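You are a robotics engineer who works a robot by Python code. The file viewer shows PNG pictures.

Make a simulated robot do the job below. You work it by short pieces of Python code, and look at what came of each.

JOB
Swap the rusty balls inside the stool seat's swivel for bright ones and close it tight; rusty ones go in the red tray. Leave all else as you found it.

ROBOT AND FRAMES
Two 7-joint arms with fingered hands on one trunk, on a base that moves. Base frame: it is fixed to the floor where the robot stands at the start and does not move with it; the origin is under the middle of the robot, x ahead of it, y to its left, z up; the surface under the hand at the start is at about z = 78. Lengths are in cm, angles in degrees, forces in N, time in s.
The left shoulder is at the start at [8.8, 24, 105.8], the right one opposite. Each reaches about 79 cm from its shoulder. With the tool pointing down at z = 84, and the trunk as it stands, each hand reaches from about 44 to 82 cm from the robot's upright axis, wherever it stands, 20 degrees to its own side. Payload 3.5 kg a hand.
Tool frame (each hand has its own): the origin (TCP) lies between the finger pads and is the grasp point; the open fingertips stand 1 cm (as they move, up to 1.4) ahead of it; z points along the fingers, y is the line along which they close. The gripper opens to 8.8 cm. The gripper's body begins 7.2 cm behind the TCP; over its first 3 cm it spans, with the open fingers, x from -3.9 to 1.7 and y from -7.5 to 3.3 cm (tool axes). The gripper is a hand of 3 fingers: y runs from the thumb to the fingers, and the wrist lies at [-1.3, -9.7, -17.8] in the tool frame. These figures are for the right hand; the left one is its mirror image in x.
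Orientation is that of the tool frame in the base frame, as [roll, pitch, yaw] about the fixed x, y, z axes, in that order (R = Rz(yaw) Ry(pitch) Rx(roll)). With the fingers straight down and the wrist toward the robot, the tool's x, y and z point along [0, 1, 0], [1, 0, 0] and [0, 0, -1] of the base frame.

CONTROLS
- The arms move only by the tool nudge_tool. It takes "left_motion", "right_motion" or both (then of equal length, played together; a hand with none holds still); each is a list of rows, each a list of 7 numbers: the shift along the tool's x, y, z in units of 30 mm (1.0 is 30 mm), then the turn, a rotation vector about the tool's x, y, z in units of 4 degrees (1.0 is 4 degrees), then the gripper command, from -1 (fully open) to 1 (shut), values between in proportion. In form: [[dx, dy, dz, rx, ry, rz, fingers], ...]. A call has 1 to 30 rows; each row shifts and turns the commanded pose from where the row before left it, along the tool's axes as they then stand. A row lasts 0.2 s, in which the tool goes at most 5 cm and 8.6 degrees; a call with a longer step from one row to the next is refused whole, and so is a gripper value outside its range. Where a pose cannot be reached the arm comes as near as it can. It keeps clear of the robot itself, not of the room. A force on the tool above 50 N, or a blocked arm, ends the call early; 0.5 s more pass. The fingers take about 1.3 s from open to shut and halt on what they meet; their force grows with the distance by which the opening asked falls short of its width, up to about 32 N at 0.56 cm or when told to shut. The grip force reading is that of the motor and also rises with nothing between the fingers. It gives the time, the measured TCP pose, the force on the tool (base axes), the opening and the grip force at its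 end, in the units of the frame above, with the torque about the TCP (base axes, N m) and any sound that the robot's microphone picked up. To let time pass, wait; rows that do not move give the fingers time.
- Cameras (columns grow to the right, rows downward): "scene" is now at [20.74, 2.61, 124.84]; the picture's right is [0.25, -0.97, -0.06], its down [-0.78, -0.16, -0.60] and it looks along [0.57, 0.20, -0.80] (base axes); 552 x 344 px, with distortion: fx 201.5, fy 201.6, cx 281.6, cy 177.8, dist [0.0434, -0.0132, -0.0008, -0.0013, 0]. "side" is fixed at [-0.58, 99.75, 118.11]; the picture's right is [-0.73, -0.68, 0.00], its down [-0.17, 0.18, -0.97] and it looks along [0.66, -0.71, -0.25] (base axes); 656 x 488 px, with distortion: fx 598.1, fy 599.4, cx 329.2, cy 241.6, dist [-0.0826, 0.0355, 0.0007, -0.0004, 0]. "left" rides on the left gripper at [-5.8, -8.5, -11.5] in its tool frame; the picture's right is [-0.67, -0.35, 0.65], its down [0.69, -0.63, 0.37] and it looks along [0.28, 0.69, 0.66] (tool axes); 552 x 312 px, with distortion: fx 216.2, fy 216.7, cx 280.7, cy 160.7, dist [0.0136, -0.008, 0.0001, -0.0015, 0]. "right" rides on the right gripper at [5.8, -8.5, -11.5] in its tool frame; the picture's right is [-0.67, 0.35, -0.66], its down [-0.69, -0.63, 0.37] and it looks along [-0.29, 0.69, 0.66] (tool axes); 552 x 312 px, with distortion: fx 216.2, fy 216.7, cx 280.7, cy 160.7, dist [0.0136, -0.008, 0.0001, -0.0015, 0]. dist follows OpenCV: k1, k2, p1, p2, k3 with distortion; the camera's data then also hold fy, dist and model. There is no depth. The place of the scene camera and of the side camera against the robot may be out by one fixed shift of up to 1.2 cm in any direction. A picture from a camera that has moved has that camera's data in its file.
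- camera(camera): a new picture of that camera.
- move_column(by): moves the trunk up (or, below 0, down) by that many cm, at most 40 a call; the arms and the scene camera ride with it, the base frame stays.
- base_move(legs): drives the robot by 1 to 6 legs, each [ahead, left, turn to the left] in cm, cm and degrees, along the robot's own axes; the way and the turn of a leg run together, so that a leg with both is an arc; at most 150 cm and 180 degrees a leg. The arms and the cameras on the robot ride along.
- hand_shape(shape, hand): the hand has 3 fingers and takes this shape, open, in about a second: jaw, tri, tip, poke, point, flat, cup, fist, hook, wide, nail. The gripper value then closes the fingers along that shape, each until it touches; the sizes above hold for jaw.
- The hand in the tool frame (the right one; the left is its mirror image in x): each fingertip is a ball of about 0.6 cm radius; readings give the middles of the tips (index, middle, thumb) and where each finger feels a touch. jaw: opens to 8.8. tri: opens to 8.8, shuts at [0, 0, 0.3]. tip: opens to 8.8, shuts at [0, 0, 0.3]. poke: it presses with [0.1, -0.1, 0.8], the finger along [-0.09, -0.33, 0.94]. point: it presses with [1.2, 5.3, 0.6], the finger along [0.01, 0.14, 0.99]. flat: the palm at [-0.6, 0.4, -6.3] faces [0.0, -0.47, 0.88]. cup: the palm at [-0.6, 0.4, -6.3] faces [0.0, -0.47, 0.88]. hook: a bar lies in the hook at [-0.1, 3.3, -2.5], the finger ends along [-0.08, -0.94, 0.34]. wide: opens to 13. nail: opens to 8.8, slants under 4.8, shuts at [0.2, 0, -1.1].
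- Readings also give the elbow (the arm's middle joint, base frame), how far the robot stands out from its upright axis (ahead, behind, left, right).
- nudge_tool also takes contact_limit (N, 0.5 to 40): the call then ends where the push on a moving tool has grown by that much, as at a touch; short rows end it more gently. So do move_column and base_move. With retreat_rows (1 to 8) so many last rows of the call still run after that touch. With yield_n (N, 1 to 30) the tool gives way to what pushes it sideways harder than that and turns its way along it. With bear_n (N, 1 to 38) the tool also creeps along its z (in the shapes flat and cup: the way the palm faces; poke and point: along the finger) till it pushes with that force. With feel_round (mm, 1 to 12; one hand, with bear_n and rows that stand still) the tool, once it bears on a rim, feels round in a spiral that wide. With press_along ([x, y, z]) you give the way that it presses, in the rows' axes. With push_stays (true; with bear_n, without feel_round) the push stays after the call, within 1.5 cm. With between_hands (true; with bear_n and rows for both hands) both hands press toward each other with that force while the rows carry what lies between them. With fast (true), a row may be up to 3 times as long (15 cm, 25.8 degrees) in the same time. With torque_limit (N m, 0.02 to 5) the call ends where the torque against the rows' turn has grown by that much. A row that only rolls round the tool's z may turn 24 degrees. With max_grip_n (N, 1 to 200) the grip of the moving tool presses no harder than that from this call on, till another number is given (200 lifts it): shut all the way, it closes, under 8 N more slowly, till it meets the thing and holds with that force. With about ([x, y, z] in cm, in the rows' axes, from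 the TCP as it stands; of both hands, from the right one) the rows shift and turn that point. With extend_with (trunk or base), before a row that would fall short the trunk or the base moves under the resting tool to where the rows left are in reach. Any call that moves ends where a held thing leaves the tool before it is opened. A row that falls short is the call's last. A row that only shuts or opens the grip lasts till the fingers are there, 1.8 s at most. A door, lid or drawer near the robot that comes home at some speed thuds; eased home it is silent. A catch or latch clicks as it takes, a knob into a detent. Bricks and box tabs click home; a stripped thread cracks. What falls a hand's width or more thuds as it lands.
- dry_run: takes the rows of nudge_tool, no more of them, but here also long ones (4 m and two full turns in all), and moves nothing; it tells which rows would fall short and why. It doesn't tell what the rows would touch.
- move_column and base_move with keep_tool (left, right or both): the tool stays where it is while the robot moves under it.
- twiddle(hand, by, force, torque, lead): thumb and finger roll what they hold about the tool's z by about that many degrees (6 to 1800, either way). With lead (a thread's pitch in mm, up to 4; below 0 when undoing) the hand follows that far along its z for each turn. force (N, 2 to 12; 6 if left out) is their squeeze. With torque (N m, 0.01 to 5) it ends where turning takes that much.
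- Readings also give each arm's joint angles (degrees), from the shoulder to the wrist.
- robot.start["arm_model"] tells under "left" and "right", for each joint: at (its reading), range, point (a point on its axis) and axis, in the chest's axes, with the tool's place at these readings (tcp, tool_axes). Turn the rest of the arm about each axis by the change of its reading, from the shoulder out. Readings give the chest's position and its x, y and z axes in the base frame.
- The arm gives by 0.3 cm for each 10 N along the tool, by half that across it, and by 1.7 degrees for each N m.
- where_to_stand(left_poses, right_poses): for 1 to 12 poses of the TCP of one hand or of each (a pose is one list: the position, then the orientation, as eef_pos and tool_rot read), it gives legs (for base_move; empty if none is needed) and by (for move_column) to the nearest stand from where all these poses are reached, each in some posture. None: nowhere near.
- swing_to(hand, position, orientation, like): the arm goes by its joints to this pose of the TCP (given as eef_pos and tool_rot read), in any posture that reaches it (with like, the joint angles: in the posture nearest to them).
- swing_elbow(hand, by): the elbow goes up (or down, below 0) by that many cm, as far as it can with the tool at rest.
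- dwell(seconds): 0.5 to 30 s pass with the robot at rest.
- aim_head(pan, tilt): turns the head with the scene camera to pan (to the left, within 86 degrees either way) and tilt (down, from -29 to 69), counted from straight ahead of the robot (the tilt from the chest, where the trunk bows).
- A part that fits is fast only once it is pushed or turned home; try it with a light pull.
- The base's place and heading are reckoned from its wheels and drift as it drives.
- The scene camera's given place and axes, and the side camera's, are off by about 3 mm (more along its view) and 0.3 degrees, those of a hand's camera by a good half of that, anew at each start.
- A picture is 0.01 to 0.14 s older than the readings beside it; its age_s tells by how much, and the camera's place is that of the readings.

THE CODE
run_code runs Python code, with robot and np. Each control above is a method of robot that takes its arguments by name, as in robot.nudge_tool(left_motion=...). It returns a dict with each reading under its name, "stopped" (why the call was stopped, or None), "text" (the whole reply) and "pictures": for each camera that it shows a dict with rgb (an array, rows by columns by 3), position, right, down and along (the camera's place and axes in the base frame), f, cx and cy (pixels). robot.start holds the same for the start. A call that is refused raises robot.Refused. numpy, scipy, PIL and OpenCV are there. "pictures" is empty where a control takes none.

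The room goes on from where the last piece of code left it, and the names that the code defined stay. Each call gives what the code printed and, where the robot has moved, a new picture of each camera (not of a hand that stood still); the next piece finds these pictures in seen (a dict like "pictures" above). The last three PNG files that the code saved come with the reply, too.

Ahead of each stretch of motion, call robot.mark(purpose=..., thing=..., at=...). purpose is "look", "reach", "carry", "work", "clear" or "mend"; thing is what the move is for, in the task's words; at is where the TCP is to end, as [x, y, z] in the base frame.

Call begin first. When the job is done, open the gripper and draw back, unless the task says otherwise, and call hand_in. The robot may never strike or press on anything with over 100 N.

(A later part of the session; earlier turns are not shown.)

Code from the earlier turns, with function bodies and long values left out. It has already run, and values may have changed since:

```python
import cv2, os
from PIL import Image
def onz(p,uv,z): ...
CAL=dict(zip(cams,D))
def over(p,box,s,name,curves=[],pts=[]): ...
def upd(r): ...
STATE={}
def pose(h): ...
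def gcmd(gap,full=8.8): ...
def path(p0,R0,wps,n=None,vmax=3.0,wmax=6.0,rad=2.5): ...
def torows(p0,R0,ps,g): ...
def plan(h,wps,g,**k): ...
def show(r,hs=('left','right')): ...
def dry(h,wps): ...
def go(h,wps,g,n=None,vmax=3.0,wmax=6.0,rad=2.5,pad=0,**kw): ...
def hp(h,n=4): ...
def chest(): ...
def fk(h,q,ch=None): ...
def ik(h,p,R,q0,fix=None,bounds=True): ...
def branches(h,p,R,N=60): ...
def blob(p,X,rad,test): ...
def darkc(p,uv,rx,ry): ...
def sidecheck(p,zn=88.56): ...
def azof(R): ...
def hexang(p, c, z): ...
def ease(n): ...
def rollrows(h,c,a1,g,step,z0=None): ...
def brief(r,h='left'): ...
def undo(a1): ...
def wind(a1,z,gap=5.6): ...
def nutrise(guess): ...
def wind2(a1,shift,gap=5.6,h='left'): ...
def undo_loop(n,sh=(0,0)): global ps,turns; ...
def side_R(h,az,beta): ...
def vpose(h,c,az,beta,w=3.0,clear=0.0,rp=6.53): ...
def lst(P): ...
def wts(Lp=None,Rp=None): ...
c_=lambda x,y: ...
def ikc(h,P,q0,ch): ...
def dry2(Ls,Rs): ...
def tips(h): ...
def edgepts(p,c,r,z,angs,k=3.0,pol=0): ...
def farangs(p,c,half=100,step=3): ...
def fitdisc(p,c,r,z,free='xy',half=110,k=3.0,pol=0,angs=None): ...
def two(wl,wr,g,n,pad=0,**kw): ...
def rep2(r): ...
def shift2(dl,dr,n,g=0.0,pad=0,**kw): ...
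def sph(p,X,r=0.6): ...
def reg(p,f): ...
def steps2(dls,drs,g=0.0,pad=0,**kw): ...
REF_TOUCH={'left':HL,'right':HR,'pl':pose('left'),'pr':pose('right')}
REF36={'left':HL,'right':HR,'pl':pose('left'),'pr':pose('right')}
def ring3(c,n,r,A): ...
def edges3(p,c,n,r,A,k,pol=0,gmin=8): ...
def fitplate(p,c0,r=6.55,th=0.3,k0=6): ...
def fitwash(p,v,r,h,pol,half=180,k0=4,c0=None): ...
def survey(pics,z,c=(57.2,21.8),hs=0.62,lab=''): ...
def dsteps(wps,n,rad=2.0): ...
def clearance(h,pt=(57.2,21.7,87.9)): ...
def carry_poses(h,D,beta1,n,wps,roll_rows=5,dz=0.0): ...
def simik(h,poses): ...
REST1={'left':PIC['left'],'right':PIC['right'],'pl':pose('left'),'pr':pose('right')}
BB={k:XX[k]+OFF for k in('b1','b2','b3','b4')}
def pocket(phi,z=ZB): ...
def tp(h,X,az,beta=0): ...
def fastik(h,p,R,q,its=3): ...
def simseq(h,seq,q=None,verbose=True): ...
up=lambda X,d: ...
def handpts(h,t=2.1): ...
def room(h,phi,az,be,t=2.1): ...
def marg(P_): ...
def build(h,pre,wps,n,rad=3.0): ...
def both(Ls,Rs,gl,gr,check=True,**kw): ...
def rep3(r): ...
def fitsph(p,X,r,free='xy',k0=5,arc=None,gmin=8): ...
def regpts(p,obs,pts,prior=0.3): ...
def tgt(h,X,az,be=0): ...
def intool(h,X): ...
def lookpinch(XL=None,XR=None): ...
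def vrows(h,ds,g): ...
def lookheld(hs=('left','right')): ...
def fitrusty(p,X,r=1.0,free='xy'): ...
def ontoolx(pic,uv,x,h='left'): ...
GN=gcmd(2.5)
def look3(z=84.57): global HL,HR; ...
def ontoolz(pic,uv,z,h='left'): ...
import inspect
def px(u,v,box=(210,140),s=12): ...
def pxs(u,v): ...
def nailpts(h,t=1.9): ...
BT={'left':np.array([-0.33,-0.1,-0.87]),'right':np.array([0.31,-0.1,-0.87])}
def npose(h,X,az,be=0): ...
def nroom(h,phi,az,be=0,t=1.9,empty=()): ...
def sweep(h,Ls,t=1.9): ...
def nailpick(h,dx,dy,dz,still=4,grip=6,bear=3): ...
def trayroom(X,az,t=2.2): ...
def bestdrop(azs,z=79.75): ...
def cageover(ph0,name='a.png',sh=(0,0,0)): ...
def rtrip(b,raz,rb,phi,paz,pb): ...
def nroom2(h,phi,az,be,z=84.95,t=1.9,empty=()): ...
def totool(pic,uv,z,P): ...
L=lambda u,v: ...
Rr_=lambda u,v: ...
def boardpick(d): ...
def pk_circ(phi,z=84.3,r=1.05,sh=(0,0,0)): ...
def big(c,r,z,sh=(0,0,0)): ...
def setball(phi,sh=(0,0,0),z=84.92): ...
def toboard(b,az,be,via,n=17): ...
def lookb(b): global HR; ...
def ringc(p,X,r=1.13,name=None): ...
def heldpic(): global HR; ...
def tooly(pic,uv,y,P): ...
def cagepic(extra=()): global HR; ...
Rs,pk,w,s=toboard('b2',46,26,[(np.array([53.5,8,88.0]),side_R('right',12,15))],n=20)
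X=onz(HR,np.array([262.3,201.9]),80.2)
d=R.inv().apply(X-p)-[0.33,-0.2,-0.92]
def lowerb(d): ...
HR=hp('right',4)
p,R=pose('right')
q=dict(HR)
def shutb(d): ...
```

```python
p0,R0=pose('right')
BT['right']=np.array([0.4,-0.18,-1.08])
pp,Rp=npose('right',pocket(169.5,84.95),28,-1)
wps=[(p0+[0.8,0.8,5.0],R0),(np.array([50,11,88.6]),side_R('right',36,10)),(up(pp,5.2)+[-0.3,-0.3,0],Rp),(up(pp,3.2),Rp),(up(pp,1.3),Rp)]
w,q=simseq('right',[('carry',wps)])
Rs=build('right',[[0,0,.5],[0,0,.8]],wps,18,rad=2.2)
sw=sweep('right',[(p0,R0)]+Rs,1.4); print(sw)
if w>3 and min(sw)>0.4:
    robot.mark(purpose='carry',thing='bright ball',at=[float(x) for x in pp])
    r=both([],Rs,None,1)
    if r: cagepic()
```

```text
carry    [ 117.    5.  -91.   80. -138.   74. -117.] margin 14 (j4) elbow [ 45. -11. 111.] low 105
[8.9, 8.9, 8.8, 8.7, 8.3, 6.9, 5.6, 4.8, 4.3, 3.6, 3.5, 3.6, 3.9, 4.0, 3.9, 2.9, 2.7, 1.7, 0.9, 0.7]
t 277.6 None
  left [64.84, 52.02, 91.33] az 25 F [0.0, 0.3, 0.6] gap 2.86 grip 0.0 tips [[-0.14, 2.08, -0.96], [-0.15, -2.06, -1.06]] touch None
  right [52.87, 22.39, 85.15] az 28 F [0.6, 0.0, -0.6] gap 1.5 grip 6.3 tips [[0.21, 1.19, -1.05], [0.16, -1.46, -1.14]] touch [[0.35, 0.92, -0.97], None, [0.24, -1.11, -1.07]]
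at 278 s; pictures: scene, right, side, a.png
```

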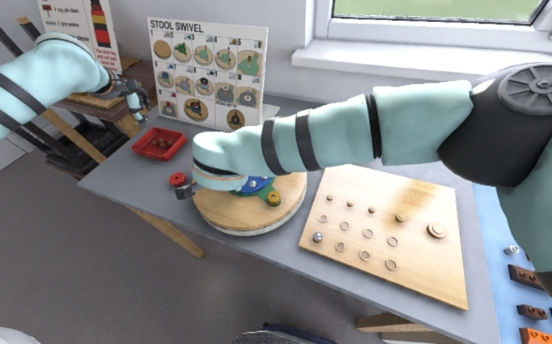

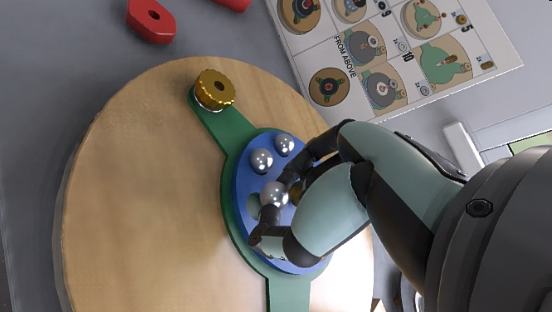

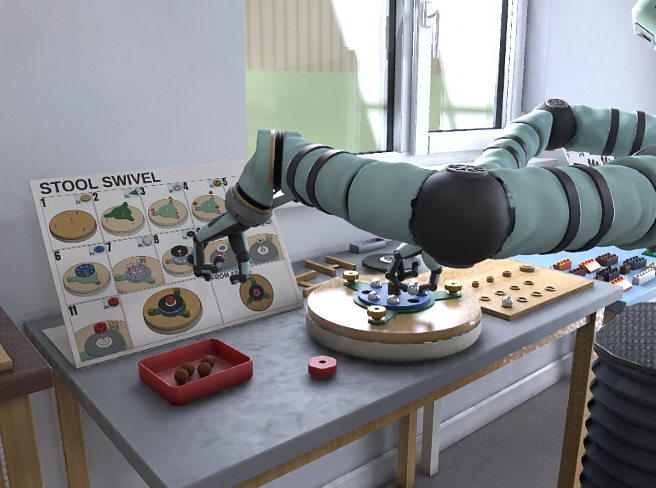

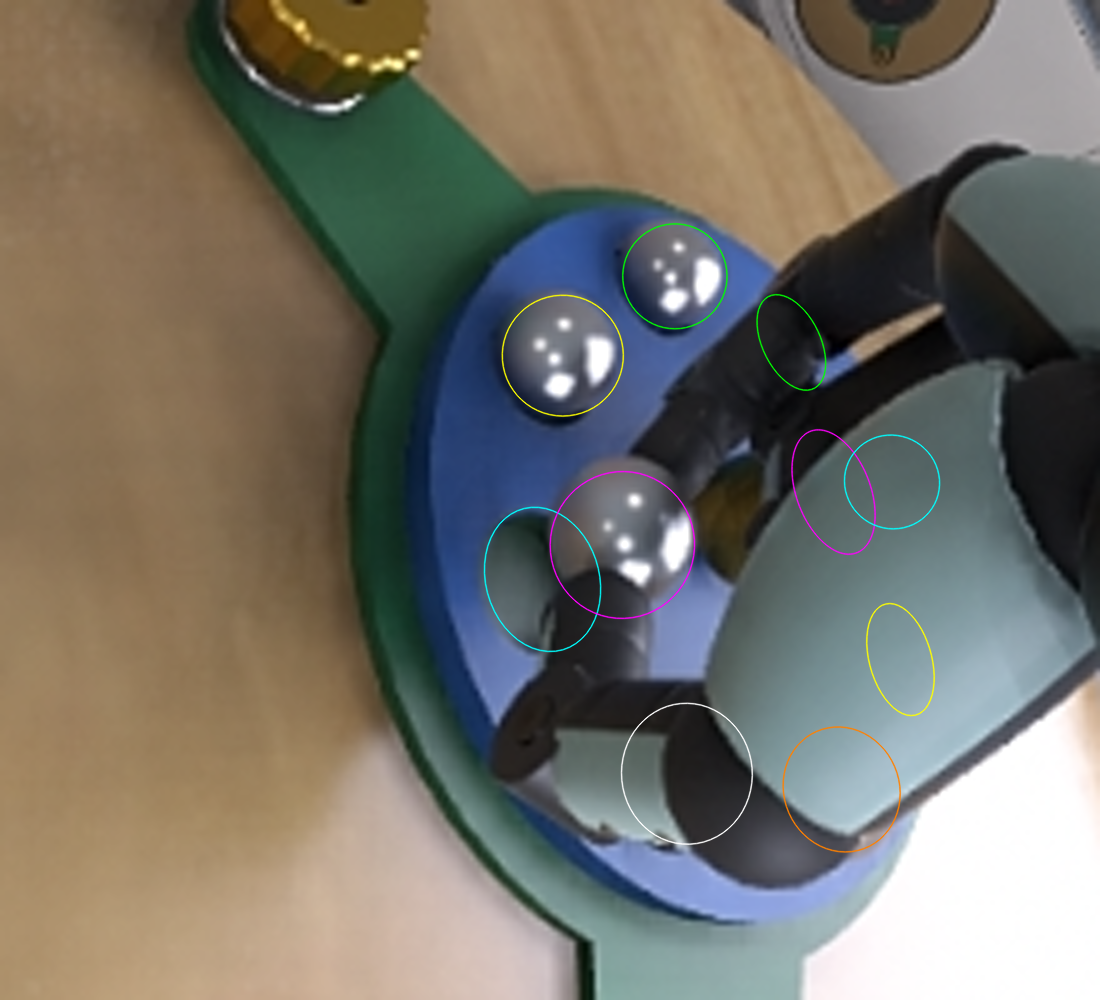

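```python
BT['right']=np.array([0.43,-0.06,-1.15])
r=setball(169.5,z=85.02)
cagepic((169.5,))
```

```text
shift [ 0.04 -0.16 -1.27]
t 279.6 None
  left [64.85, 52.01, 91.33] az 25 F [-0.09, -0.16, 0.03] gap 2.86 grip 0.0 tips [[-0.14, 2.08, -0.96], [-0.15, -2.06, -1.06]] touch None
  right [52.84, 22.29, 84.06] az 28 F [-0.17, 0.15, -0.1] gap 2.49 grip 0.1 tips [[0.07, 1.79, -0.99], [0.13, -1.91, -1.1]] touch None
at 280 s; pictures: scene, right, side, a.png
```

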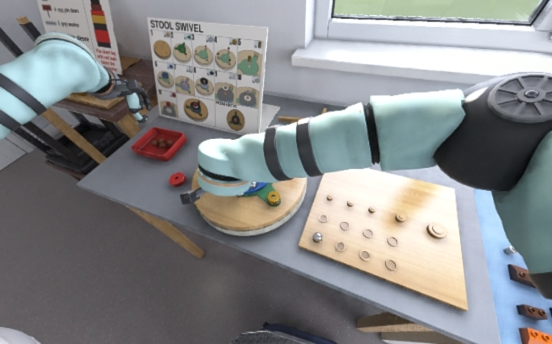

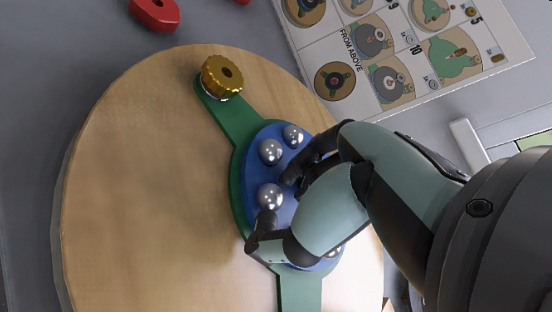

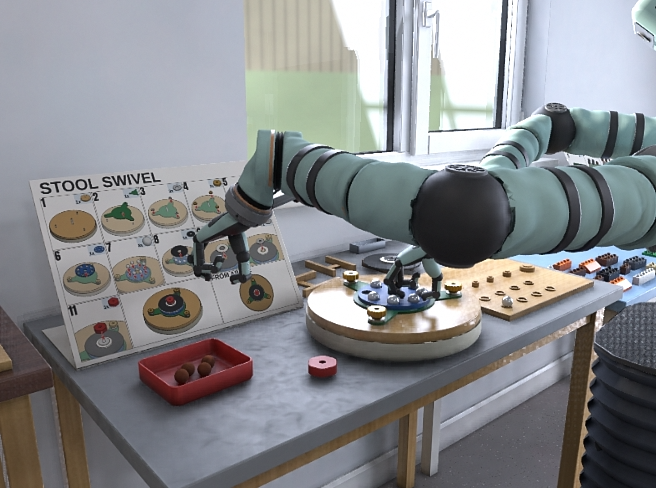

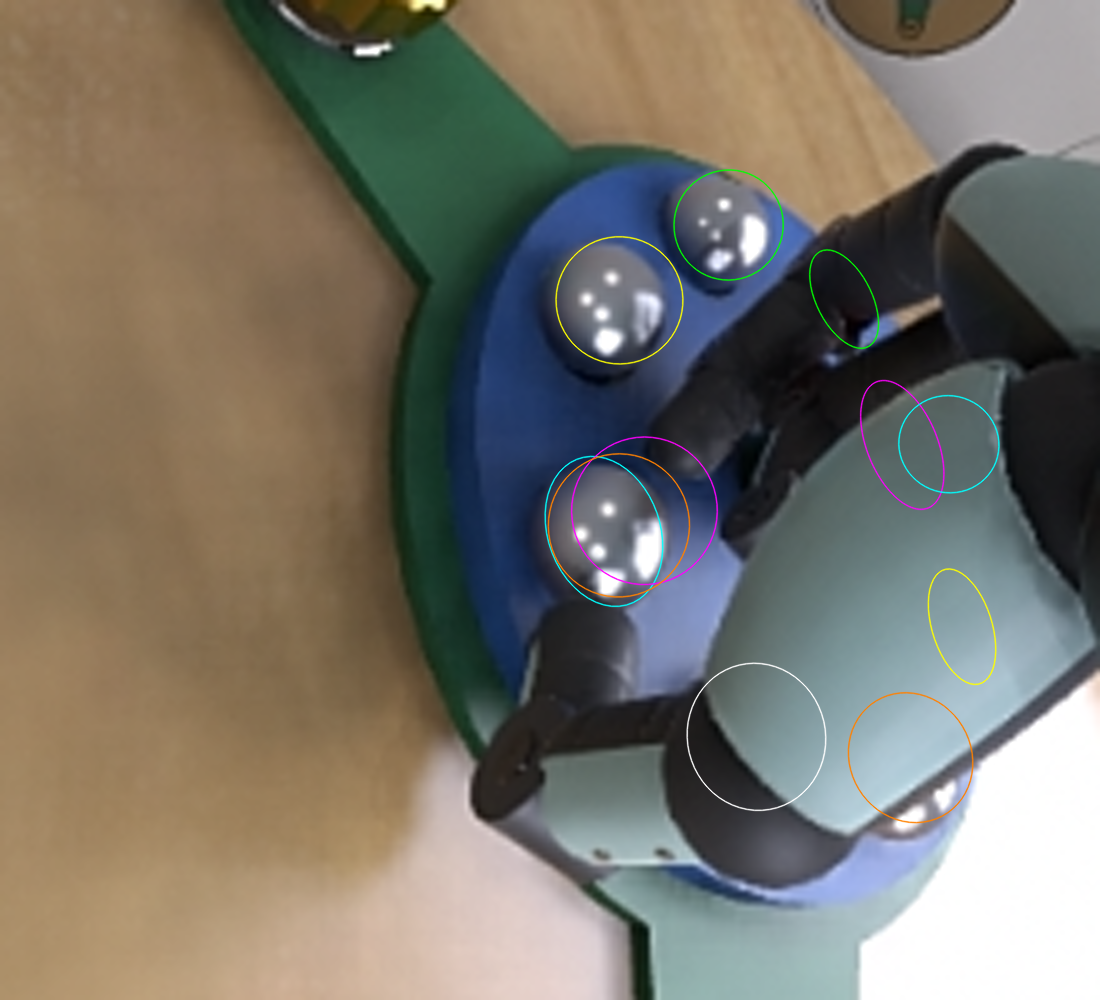

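```python
BT['right']=np.array([0.3,-0.12,-0.93])
Rs,pk,w,s=toboard('b1',46,24,[(np.array([49,9,88.0]),side_R('right',38,14))],n=15)
if w>4 and s>0.2:
    robot.mark(purpose='reach',thing='bright ball',at=[float(x) for x in pk])
    r=both([],Rs,None,GN)
    if r: d=lookb('b1'); print(STATE['right_joint angles'])
```

```text
b1       [  89.   54.  -89.  125. -137.   40. -121.] margin 18 (j4) elbow [ 44. -38. 105.] low 105
[0.4, 0.5, 1.0, 1.7, 2.4, 2.6, 3.7, 3.6, 3.4, 3.2, 3.2, 3.4, 3.7, 4.2, 4.3, 4.0]
t 283.2 None
  left [64.85, 51.99, 91.34] az 25 F [-0.1, -0.3, -0.5] gap 2.86 grip 0.1 tips [[-0.14, 2.08, -0.96], [-0.15, -2.06, -1.06]] touch None
  right [46.25, 1.64, 80.75] az 46 F [0.3, 0.1, -0.6] gap 2.51 grip 0.1 tips [[0.07, 1.79, -0.99], [0.13, -1.91, -1.1]] touch None
[45.629  1.953 80.134  0.98 ] 0.14 shift [ 0.027 -0.034  1.633]
[89.3, 53.9, -88.6, 125.7, -137.2, 40.6, -121.3]
at 283 s; pictures: scene, right, side, a.png
```

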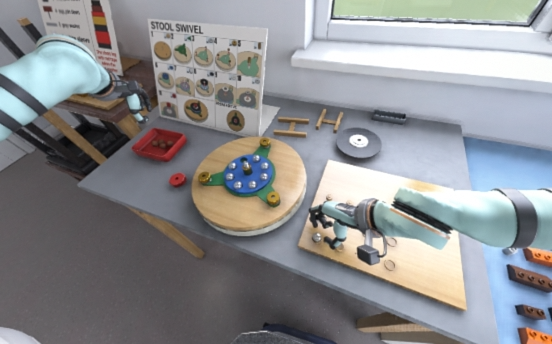

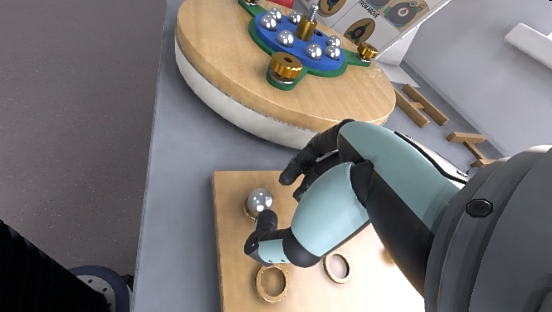

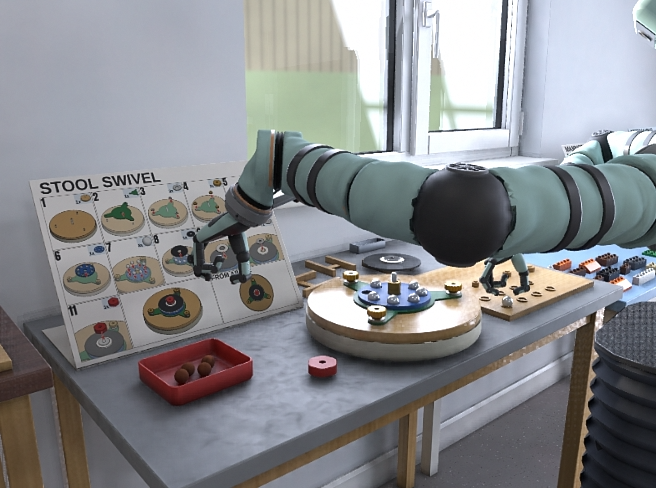

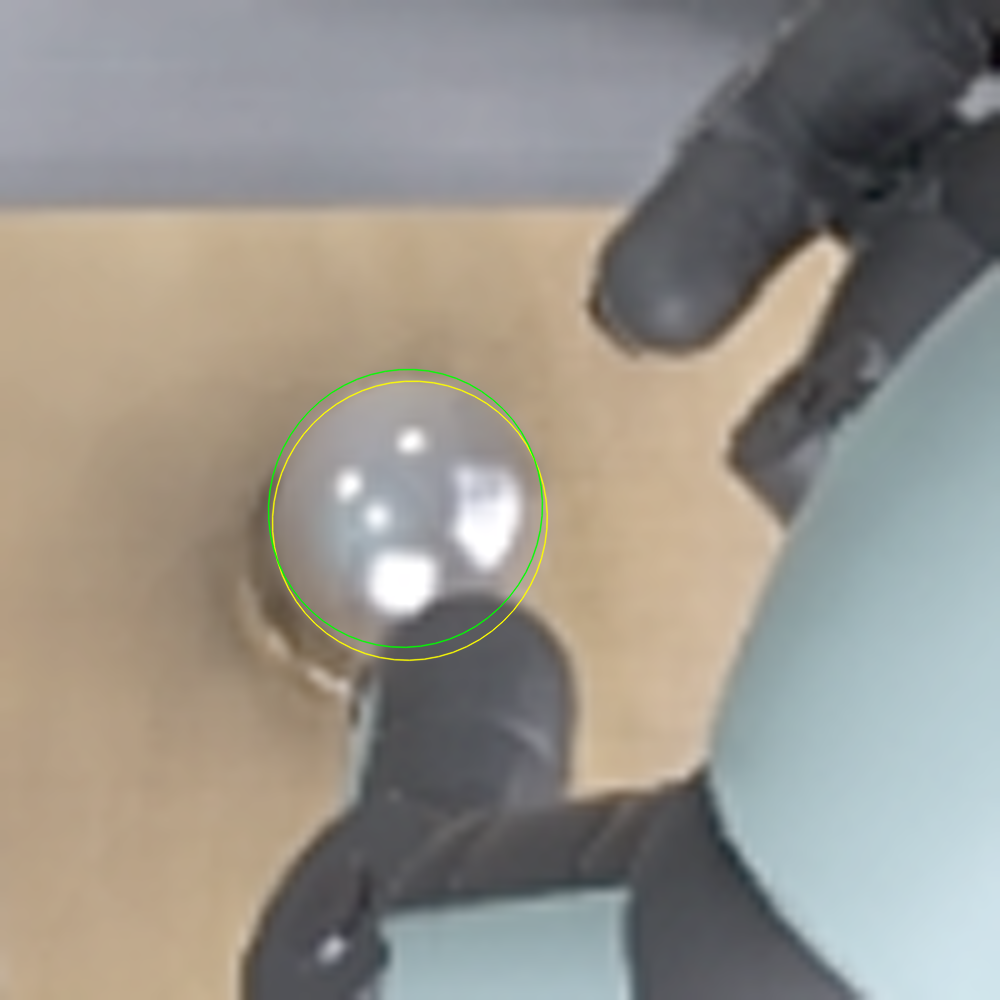

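```python
p,R=pose('right'); X=onz(HR,np.array([260.5,201.3]),80.25); d=R.inv().apply(X-p)-[0.28,-0.2,-0.88]; print(X-BB['b1'],d)
robot.mark(purpose='reach',thing='bright ball',at=[float(x) for x in p+R.apply(d)])
r=boardpick(d); BT['right']=np.array([0.33,-0.22,-0.95]); heldpic()
```

```text
[-0.012 -0.263 -0.01 ] [ 0.131 -0.072  1.611]
t 285.5 None
  left [64.86, 52.01, 91.33] az 25 F [0.14, -0.13, 0.25] gap 2.86 grip 0.1 tips [[-0.14, 2.08, -0.96], [-0.15, -2.06, -1.06]] touch None
  right [45.5, 2.31, 79.28] az 46 F [0.16, 0.39, 0.03] gap 1.5 grip 6.1 tips [[0.13, 1.32, -0.95], [0.22, -1.5, -1.13]] touch [[0.11, 0.93, -0.99], None, [0.26, -1.12, -1.1]]
at 286 s; pictures: scene, right, side, a.png
```

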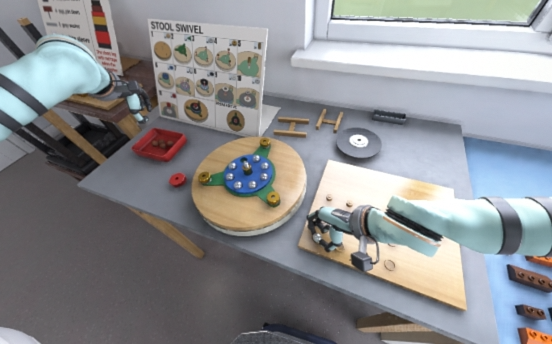

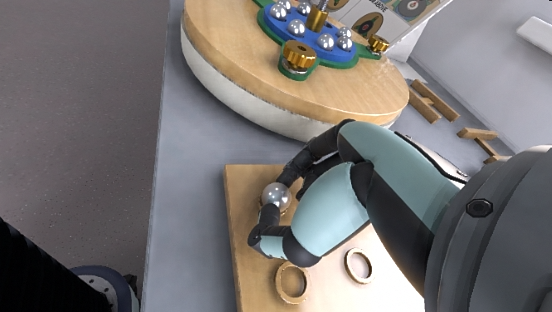

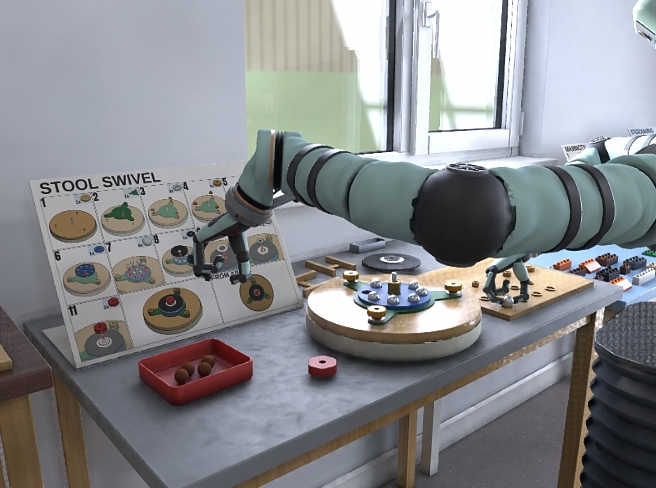

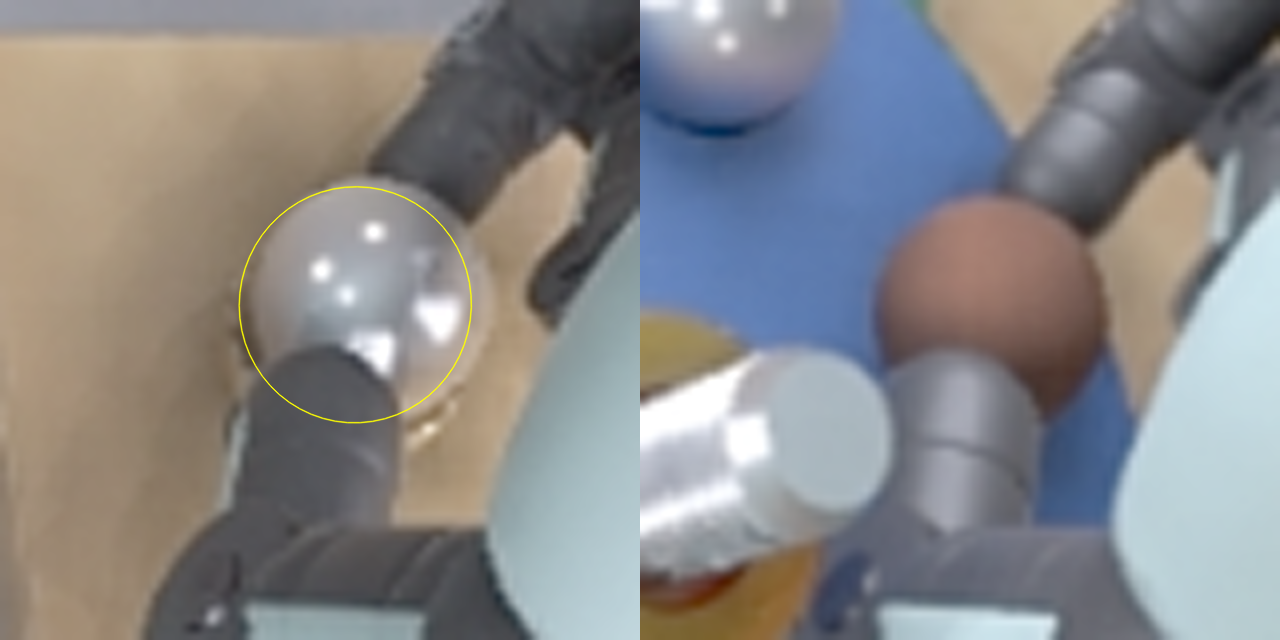

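```python
p0,R0=pose('right')
BT['right']=np.array([0.27,-0.1,-1.1])
pp,Rp=npose('right',pocket(34.5,84.95),1,7)
print(nroom2('right',34.5,1,7))
wps=[(p0+[0.5,0.3,6.0],R0),(np.array([53,12,89.0]),side_R('right',24,15)),(up(pp,5.6)+[-0.1,0.1,0],Rp),(up(pp,3.2),Rp),(up(pp,1.3),Rp)]
w,q=simseq('right',[('carry',wps)])
Rs=build('right',[[0,0,.5],[0,0,.8]],wps,19,rad=2.0)
sw=sweep('right',[(p0,R0)]+Rs,1.4); print(sw)
if w>3 and min(sw)>0.4:
    robot.mark(purpose='carry',thing='bright ball',at=[float(x) for x in pp])
    r=both([],Rs,None,1)
    if r: cagepic((169.5,-55.5))
```

```text
[0.54 0.41]
  carry    [ 114.   -6.  -89.   50. -136.   78. -111.] margin 17 (j2) elbow [ 43.  -6. 108.] low 104
[4.2, 4.2, 4.2, 4.3, 4.7, 4.7, 4.4, 3.8, 3.7, 3.7, 4.0, 4.2, 4.4, 3.9, 3.0, 2.1, 2.0, 2.0, 1.8, 1.1, 0.9]
t 290.9 None
  left [64.86, 52.02, 91.32] az 25 F [0.1, 0.0, -0.7] gap 2.86 grip 0.0 tips [[-0.14, 2.08, -0.96], [-0.15, -2.06, -1.06]] touch None
  right [61.19, 24.24, 85.31] az 1 F [0.7, 0.1, 0.3] gap 1.52 grip 5.7 tips [[0.21, 1.27, -1.18], [0.22, -1.5, -1.13]] touch [[0.22, 0.91, -1.0], None, [0.17, -1.15, -1.04]]
at 291 s; pictures: scene, right, side, a.png
```

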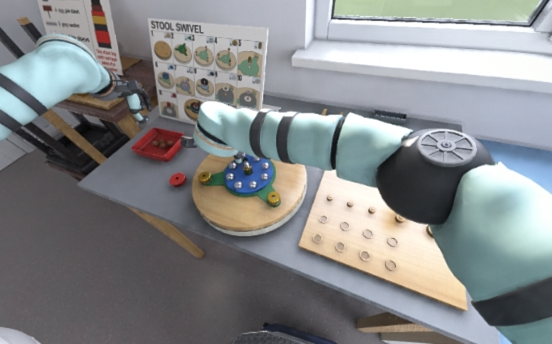

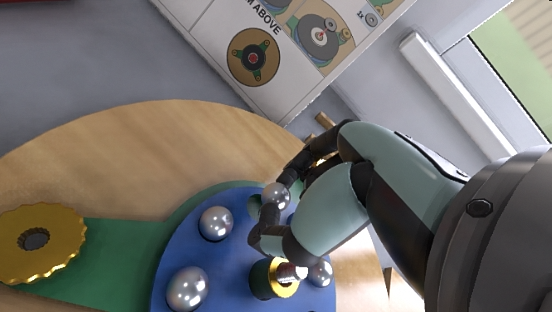

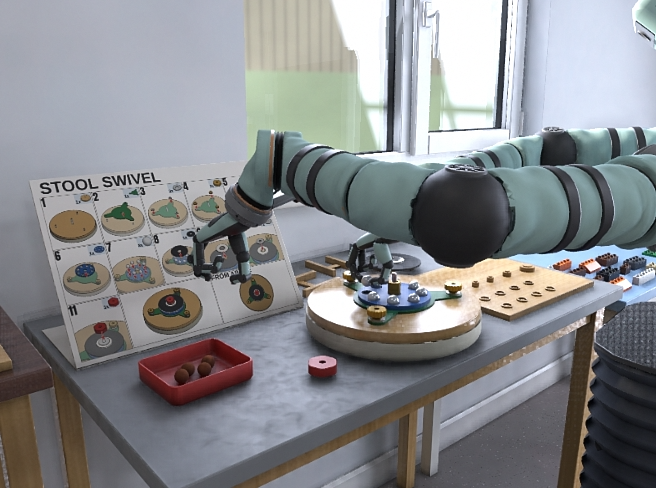

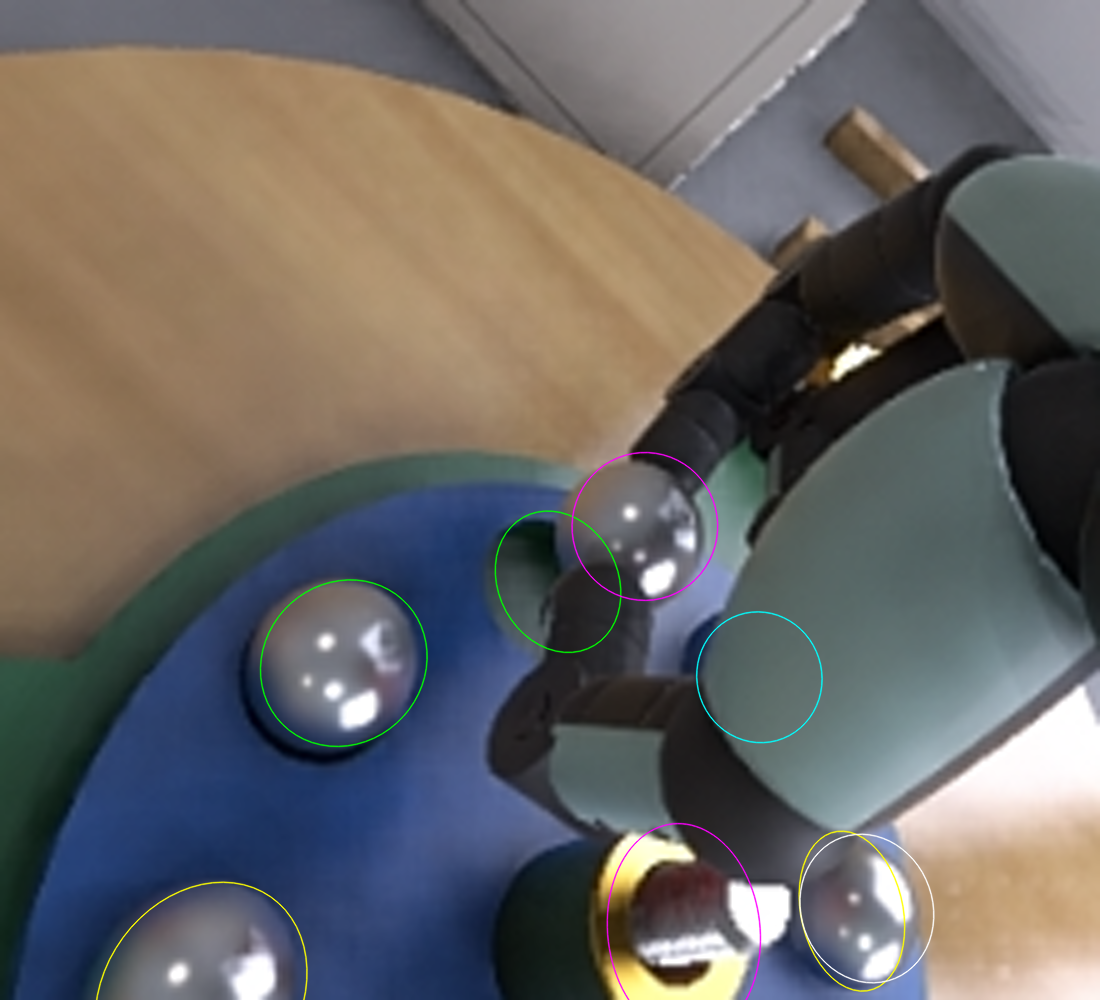

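```python
r=setball(34.5,z=84.95)
cagepic((169.5,-55.5,34.5))
```

```text
shift [-0.07  0.01 -1.49]
t 292.8 None
  left [64.85, 52.01, 91.33] az 25 F [0.07, -0.17, -0.07] gap 2.86 grip 0.1 tips [[-0.14, 2.08, -0.96], [-0.15, -2.06, -1.06]] touch None
  right [61.1, 24.24, 83.92] az 1 F [-0.14, -0.25, -0.28] gap 2.44 grip 0.1 tips [[0.12, 1.86, -0.98], [0.11, -1.91, -1.11]] touch None
at 293 s; pictures: scene, right, side, a.png
```

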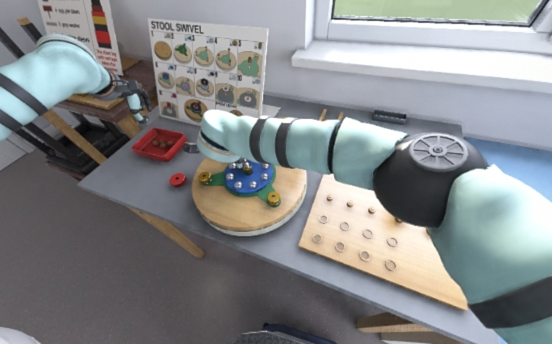

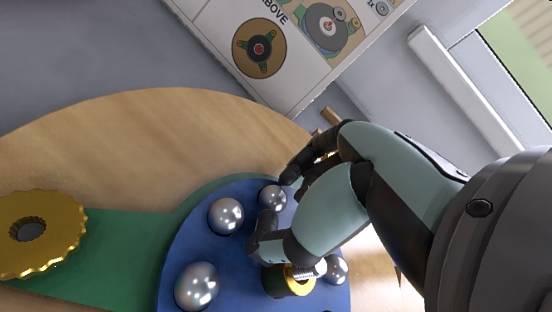

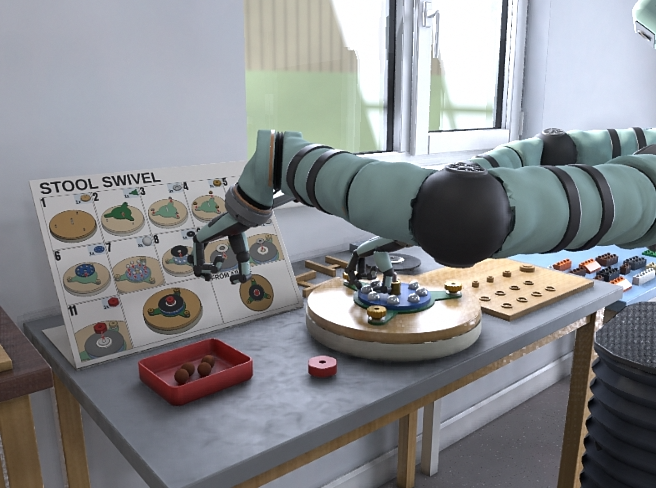

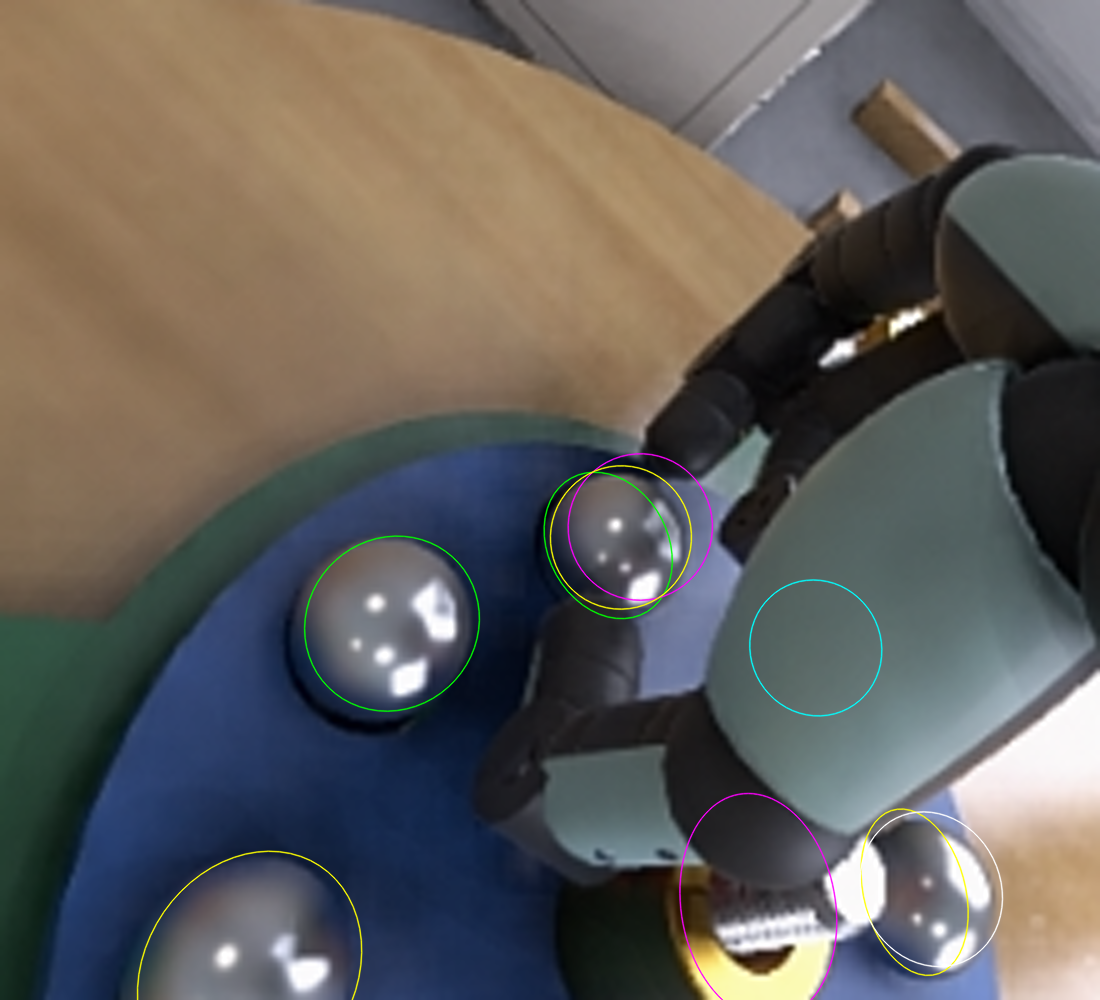

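```python
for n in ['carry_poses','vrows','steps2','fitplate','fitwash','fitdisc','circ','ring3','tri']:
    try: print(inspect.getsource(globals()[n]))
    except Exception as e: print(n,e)
print(type(REF36), REF36.keys() if hasattr(REF36,'keys') else None, CAL)
for nm,Rf in(('a.png',REF36),('b.png',REF_TOUCH),('c.png',REST1)):
    Image.fromarray(np.vstack([cv2.resize(Rf[h]['rgb'],None,fx=1.8,fy=1.8,interpolation=cv2.INTER_CUBIC) for h in('left','right')])).save(nm)
```

```text
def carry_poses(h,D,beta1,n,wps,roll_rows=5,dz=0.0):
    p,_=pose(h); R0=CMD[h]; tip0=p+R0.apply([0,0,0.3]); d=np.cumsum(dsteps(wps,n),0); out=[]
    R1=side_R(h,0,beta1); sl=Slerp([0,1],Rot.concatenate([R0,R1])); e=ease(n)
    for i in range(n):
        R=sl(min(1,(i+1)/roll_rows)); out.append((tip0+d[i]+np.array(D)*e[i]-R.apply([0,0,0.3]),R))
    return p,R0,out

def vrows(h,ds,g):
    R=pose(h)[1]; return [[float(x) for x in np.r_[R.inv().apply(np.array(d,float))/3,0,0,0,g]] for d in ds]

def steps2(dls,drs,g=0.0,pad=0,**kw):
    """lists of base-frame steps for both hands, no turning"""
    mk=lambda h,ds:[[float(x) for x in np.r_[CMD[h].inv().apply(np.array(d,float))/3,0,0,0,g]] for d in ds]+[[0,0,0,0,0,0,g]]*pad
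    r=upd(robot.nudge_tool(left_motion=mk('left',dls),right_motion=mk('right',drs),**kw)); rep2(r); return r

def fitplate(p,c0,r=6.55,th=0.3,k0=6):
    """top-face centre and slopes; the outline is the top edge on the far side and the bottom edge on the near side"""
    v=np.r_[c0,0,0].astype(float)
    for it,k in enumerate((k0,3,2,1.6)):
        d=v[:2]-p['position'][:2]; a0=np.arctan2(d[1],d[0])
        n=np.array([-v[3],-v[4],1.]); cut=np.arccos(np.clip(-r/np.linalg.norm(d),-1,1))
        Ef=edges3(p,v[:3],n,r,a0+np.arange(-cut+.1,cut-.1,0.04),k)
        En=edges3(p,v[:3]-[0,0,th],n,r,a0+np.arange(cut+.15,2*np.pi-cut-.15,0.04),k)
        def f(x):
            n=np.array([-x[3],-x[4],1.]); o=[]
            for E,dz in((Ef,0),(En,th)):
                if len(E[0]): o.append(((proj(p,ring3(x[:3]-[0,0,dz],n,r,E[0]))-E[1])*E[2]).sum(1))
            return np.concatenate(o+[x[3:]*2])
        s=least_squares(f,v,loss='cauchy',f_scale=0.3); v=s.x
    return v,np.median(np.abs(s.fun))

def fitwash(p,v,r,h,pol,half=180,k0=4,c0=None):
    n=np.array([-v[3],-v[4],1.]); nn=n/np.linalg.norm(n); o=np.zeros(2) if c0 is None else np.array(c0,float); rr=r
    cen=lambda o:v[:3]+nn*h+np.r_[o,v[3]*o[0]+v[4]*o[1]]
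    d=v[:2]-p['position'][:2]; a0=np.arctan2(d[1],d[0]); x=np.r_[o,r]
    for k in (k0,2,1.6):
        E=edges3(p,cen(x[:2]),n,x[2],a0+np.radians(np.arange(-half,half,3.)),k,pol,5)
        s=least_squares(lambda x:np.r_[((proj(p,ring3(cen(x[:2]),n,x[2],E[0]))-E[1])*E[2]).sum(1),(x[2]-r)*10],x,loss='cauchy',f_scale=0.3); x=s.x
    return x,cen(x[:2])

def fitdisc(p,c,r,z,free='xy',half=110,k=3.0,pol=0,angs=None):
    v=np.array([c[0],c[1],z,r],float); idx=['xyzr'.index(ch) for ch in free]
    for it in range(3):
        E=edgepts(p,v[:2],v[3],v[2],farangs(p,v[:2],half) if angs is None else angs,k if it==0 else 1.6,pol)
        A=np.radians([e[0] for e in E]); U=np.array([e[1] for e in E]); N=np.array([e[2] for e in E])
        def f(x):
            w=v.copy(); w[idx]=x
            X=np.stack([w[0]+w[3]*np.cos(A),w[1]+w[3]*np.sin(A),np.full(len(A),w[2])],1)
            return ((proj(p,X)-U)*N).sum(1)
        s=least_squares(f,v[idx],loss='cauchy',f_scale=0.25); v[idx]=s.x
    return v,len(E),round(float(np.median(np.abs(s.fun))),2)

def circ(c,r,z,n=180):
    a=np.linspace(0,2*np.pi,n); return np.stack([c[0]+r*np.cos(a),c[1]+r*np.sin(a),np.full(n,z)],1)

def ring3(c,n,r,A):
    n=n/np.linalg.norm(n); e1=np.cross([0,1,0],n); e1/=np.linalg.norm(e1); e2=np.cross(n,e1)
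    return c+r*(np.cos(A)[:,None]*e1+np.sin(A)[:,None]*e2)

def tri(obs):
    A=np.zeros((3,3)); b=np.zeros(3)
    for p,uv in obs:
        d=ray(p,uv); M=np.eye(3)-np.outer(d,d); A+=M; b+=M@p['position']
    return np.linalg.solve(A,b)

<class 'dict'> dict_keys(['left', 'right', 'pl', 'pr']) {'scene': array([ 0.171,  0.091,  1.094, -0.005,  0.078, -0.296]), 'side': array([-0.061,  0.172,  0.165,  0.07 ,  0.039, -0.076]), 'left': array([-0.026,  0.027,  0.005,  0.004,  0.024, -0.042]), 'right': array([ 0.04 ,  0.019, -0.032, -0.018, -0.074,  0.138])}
at 293 s; pictures: a.png, b.png, c.png
```

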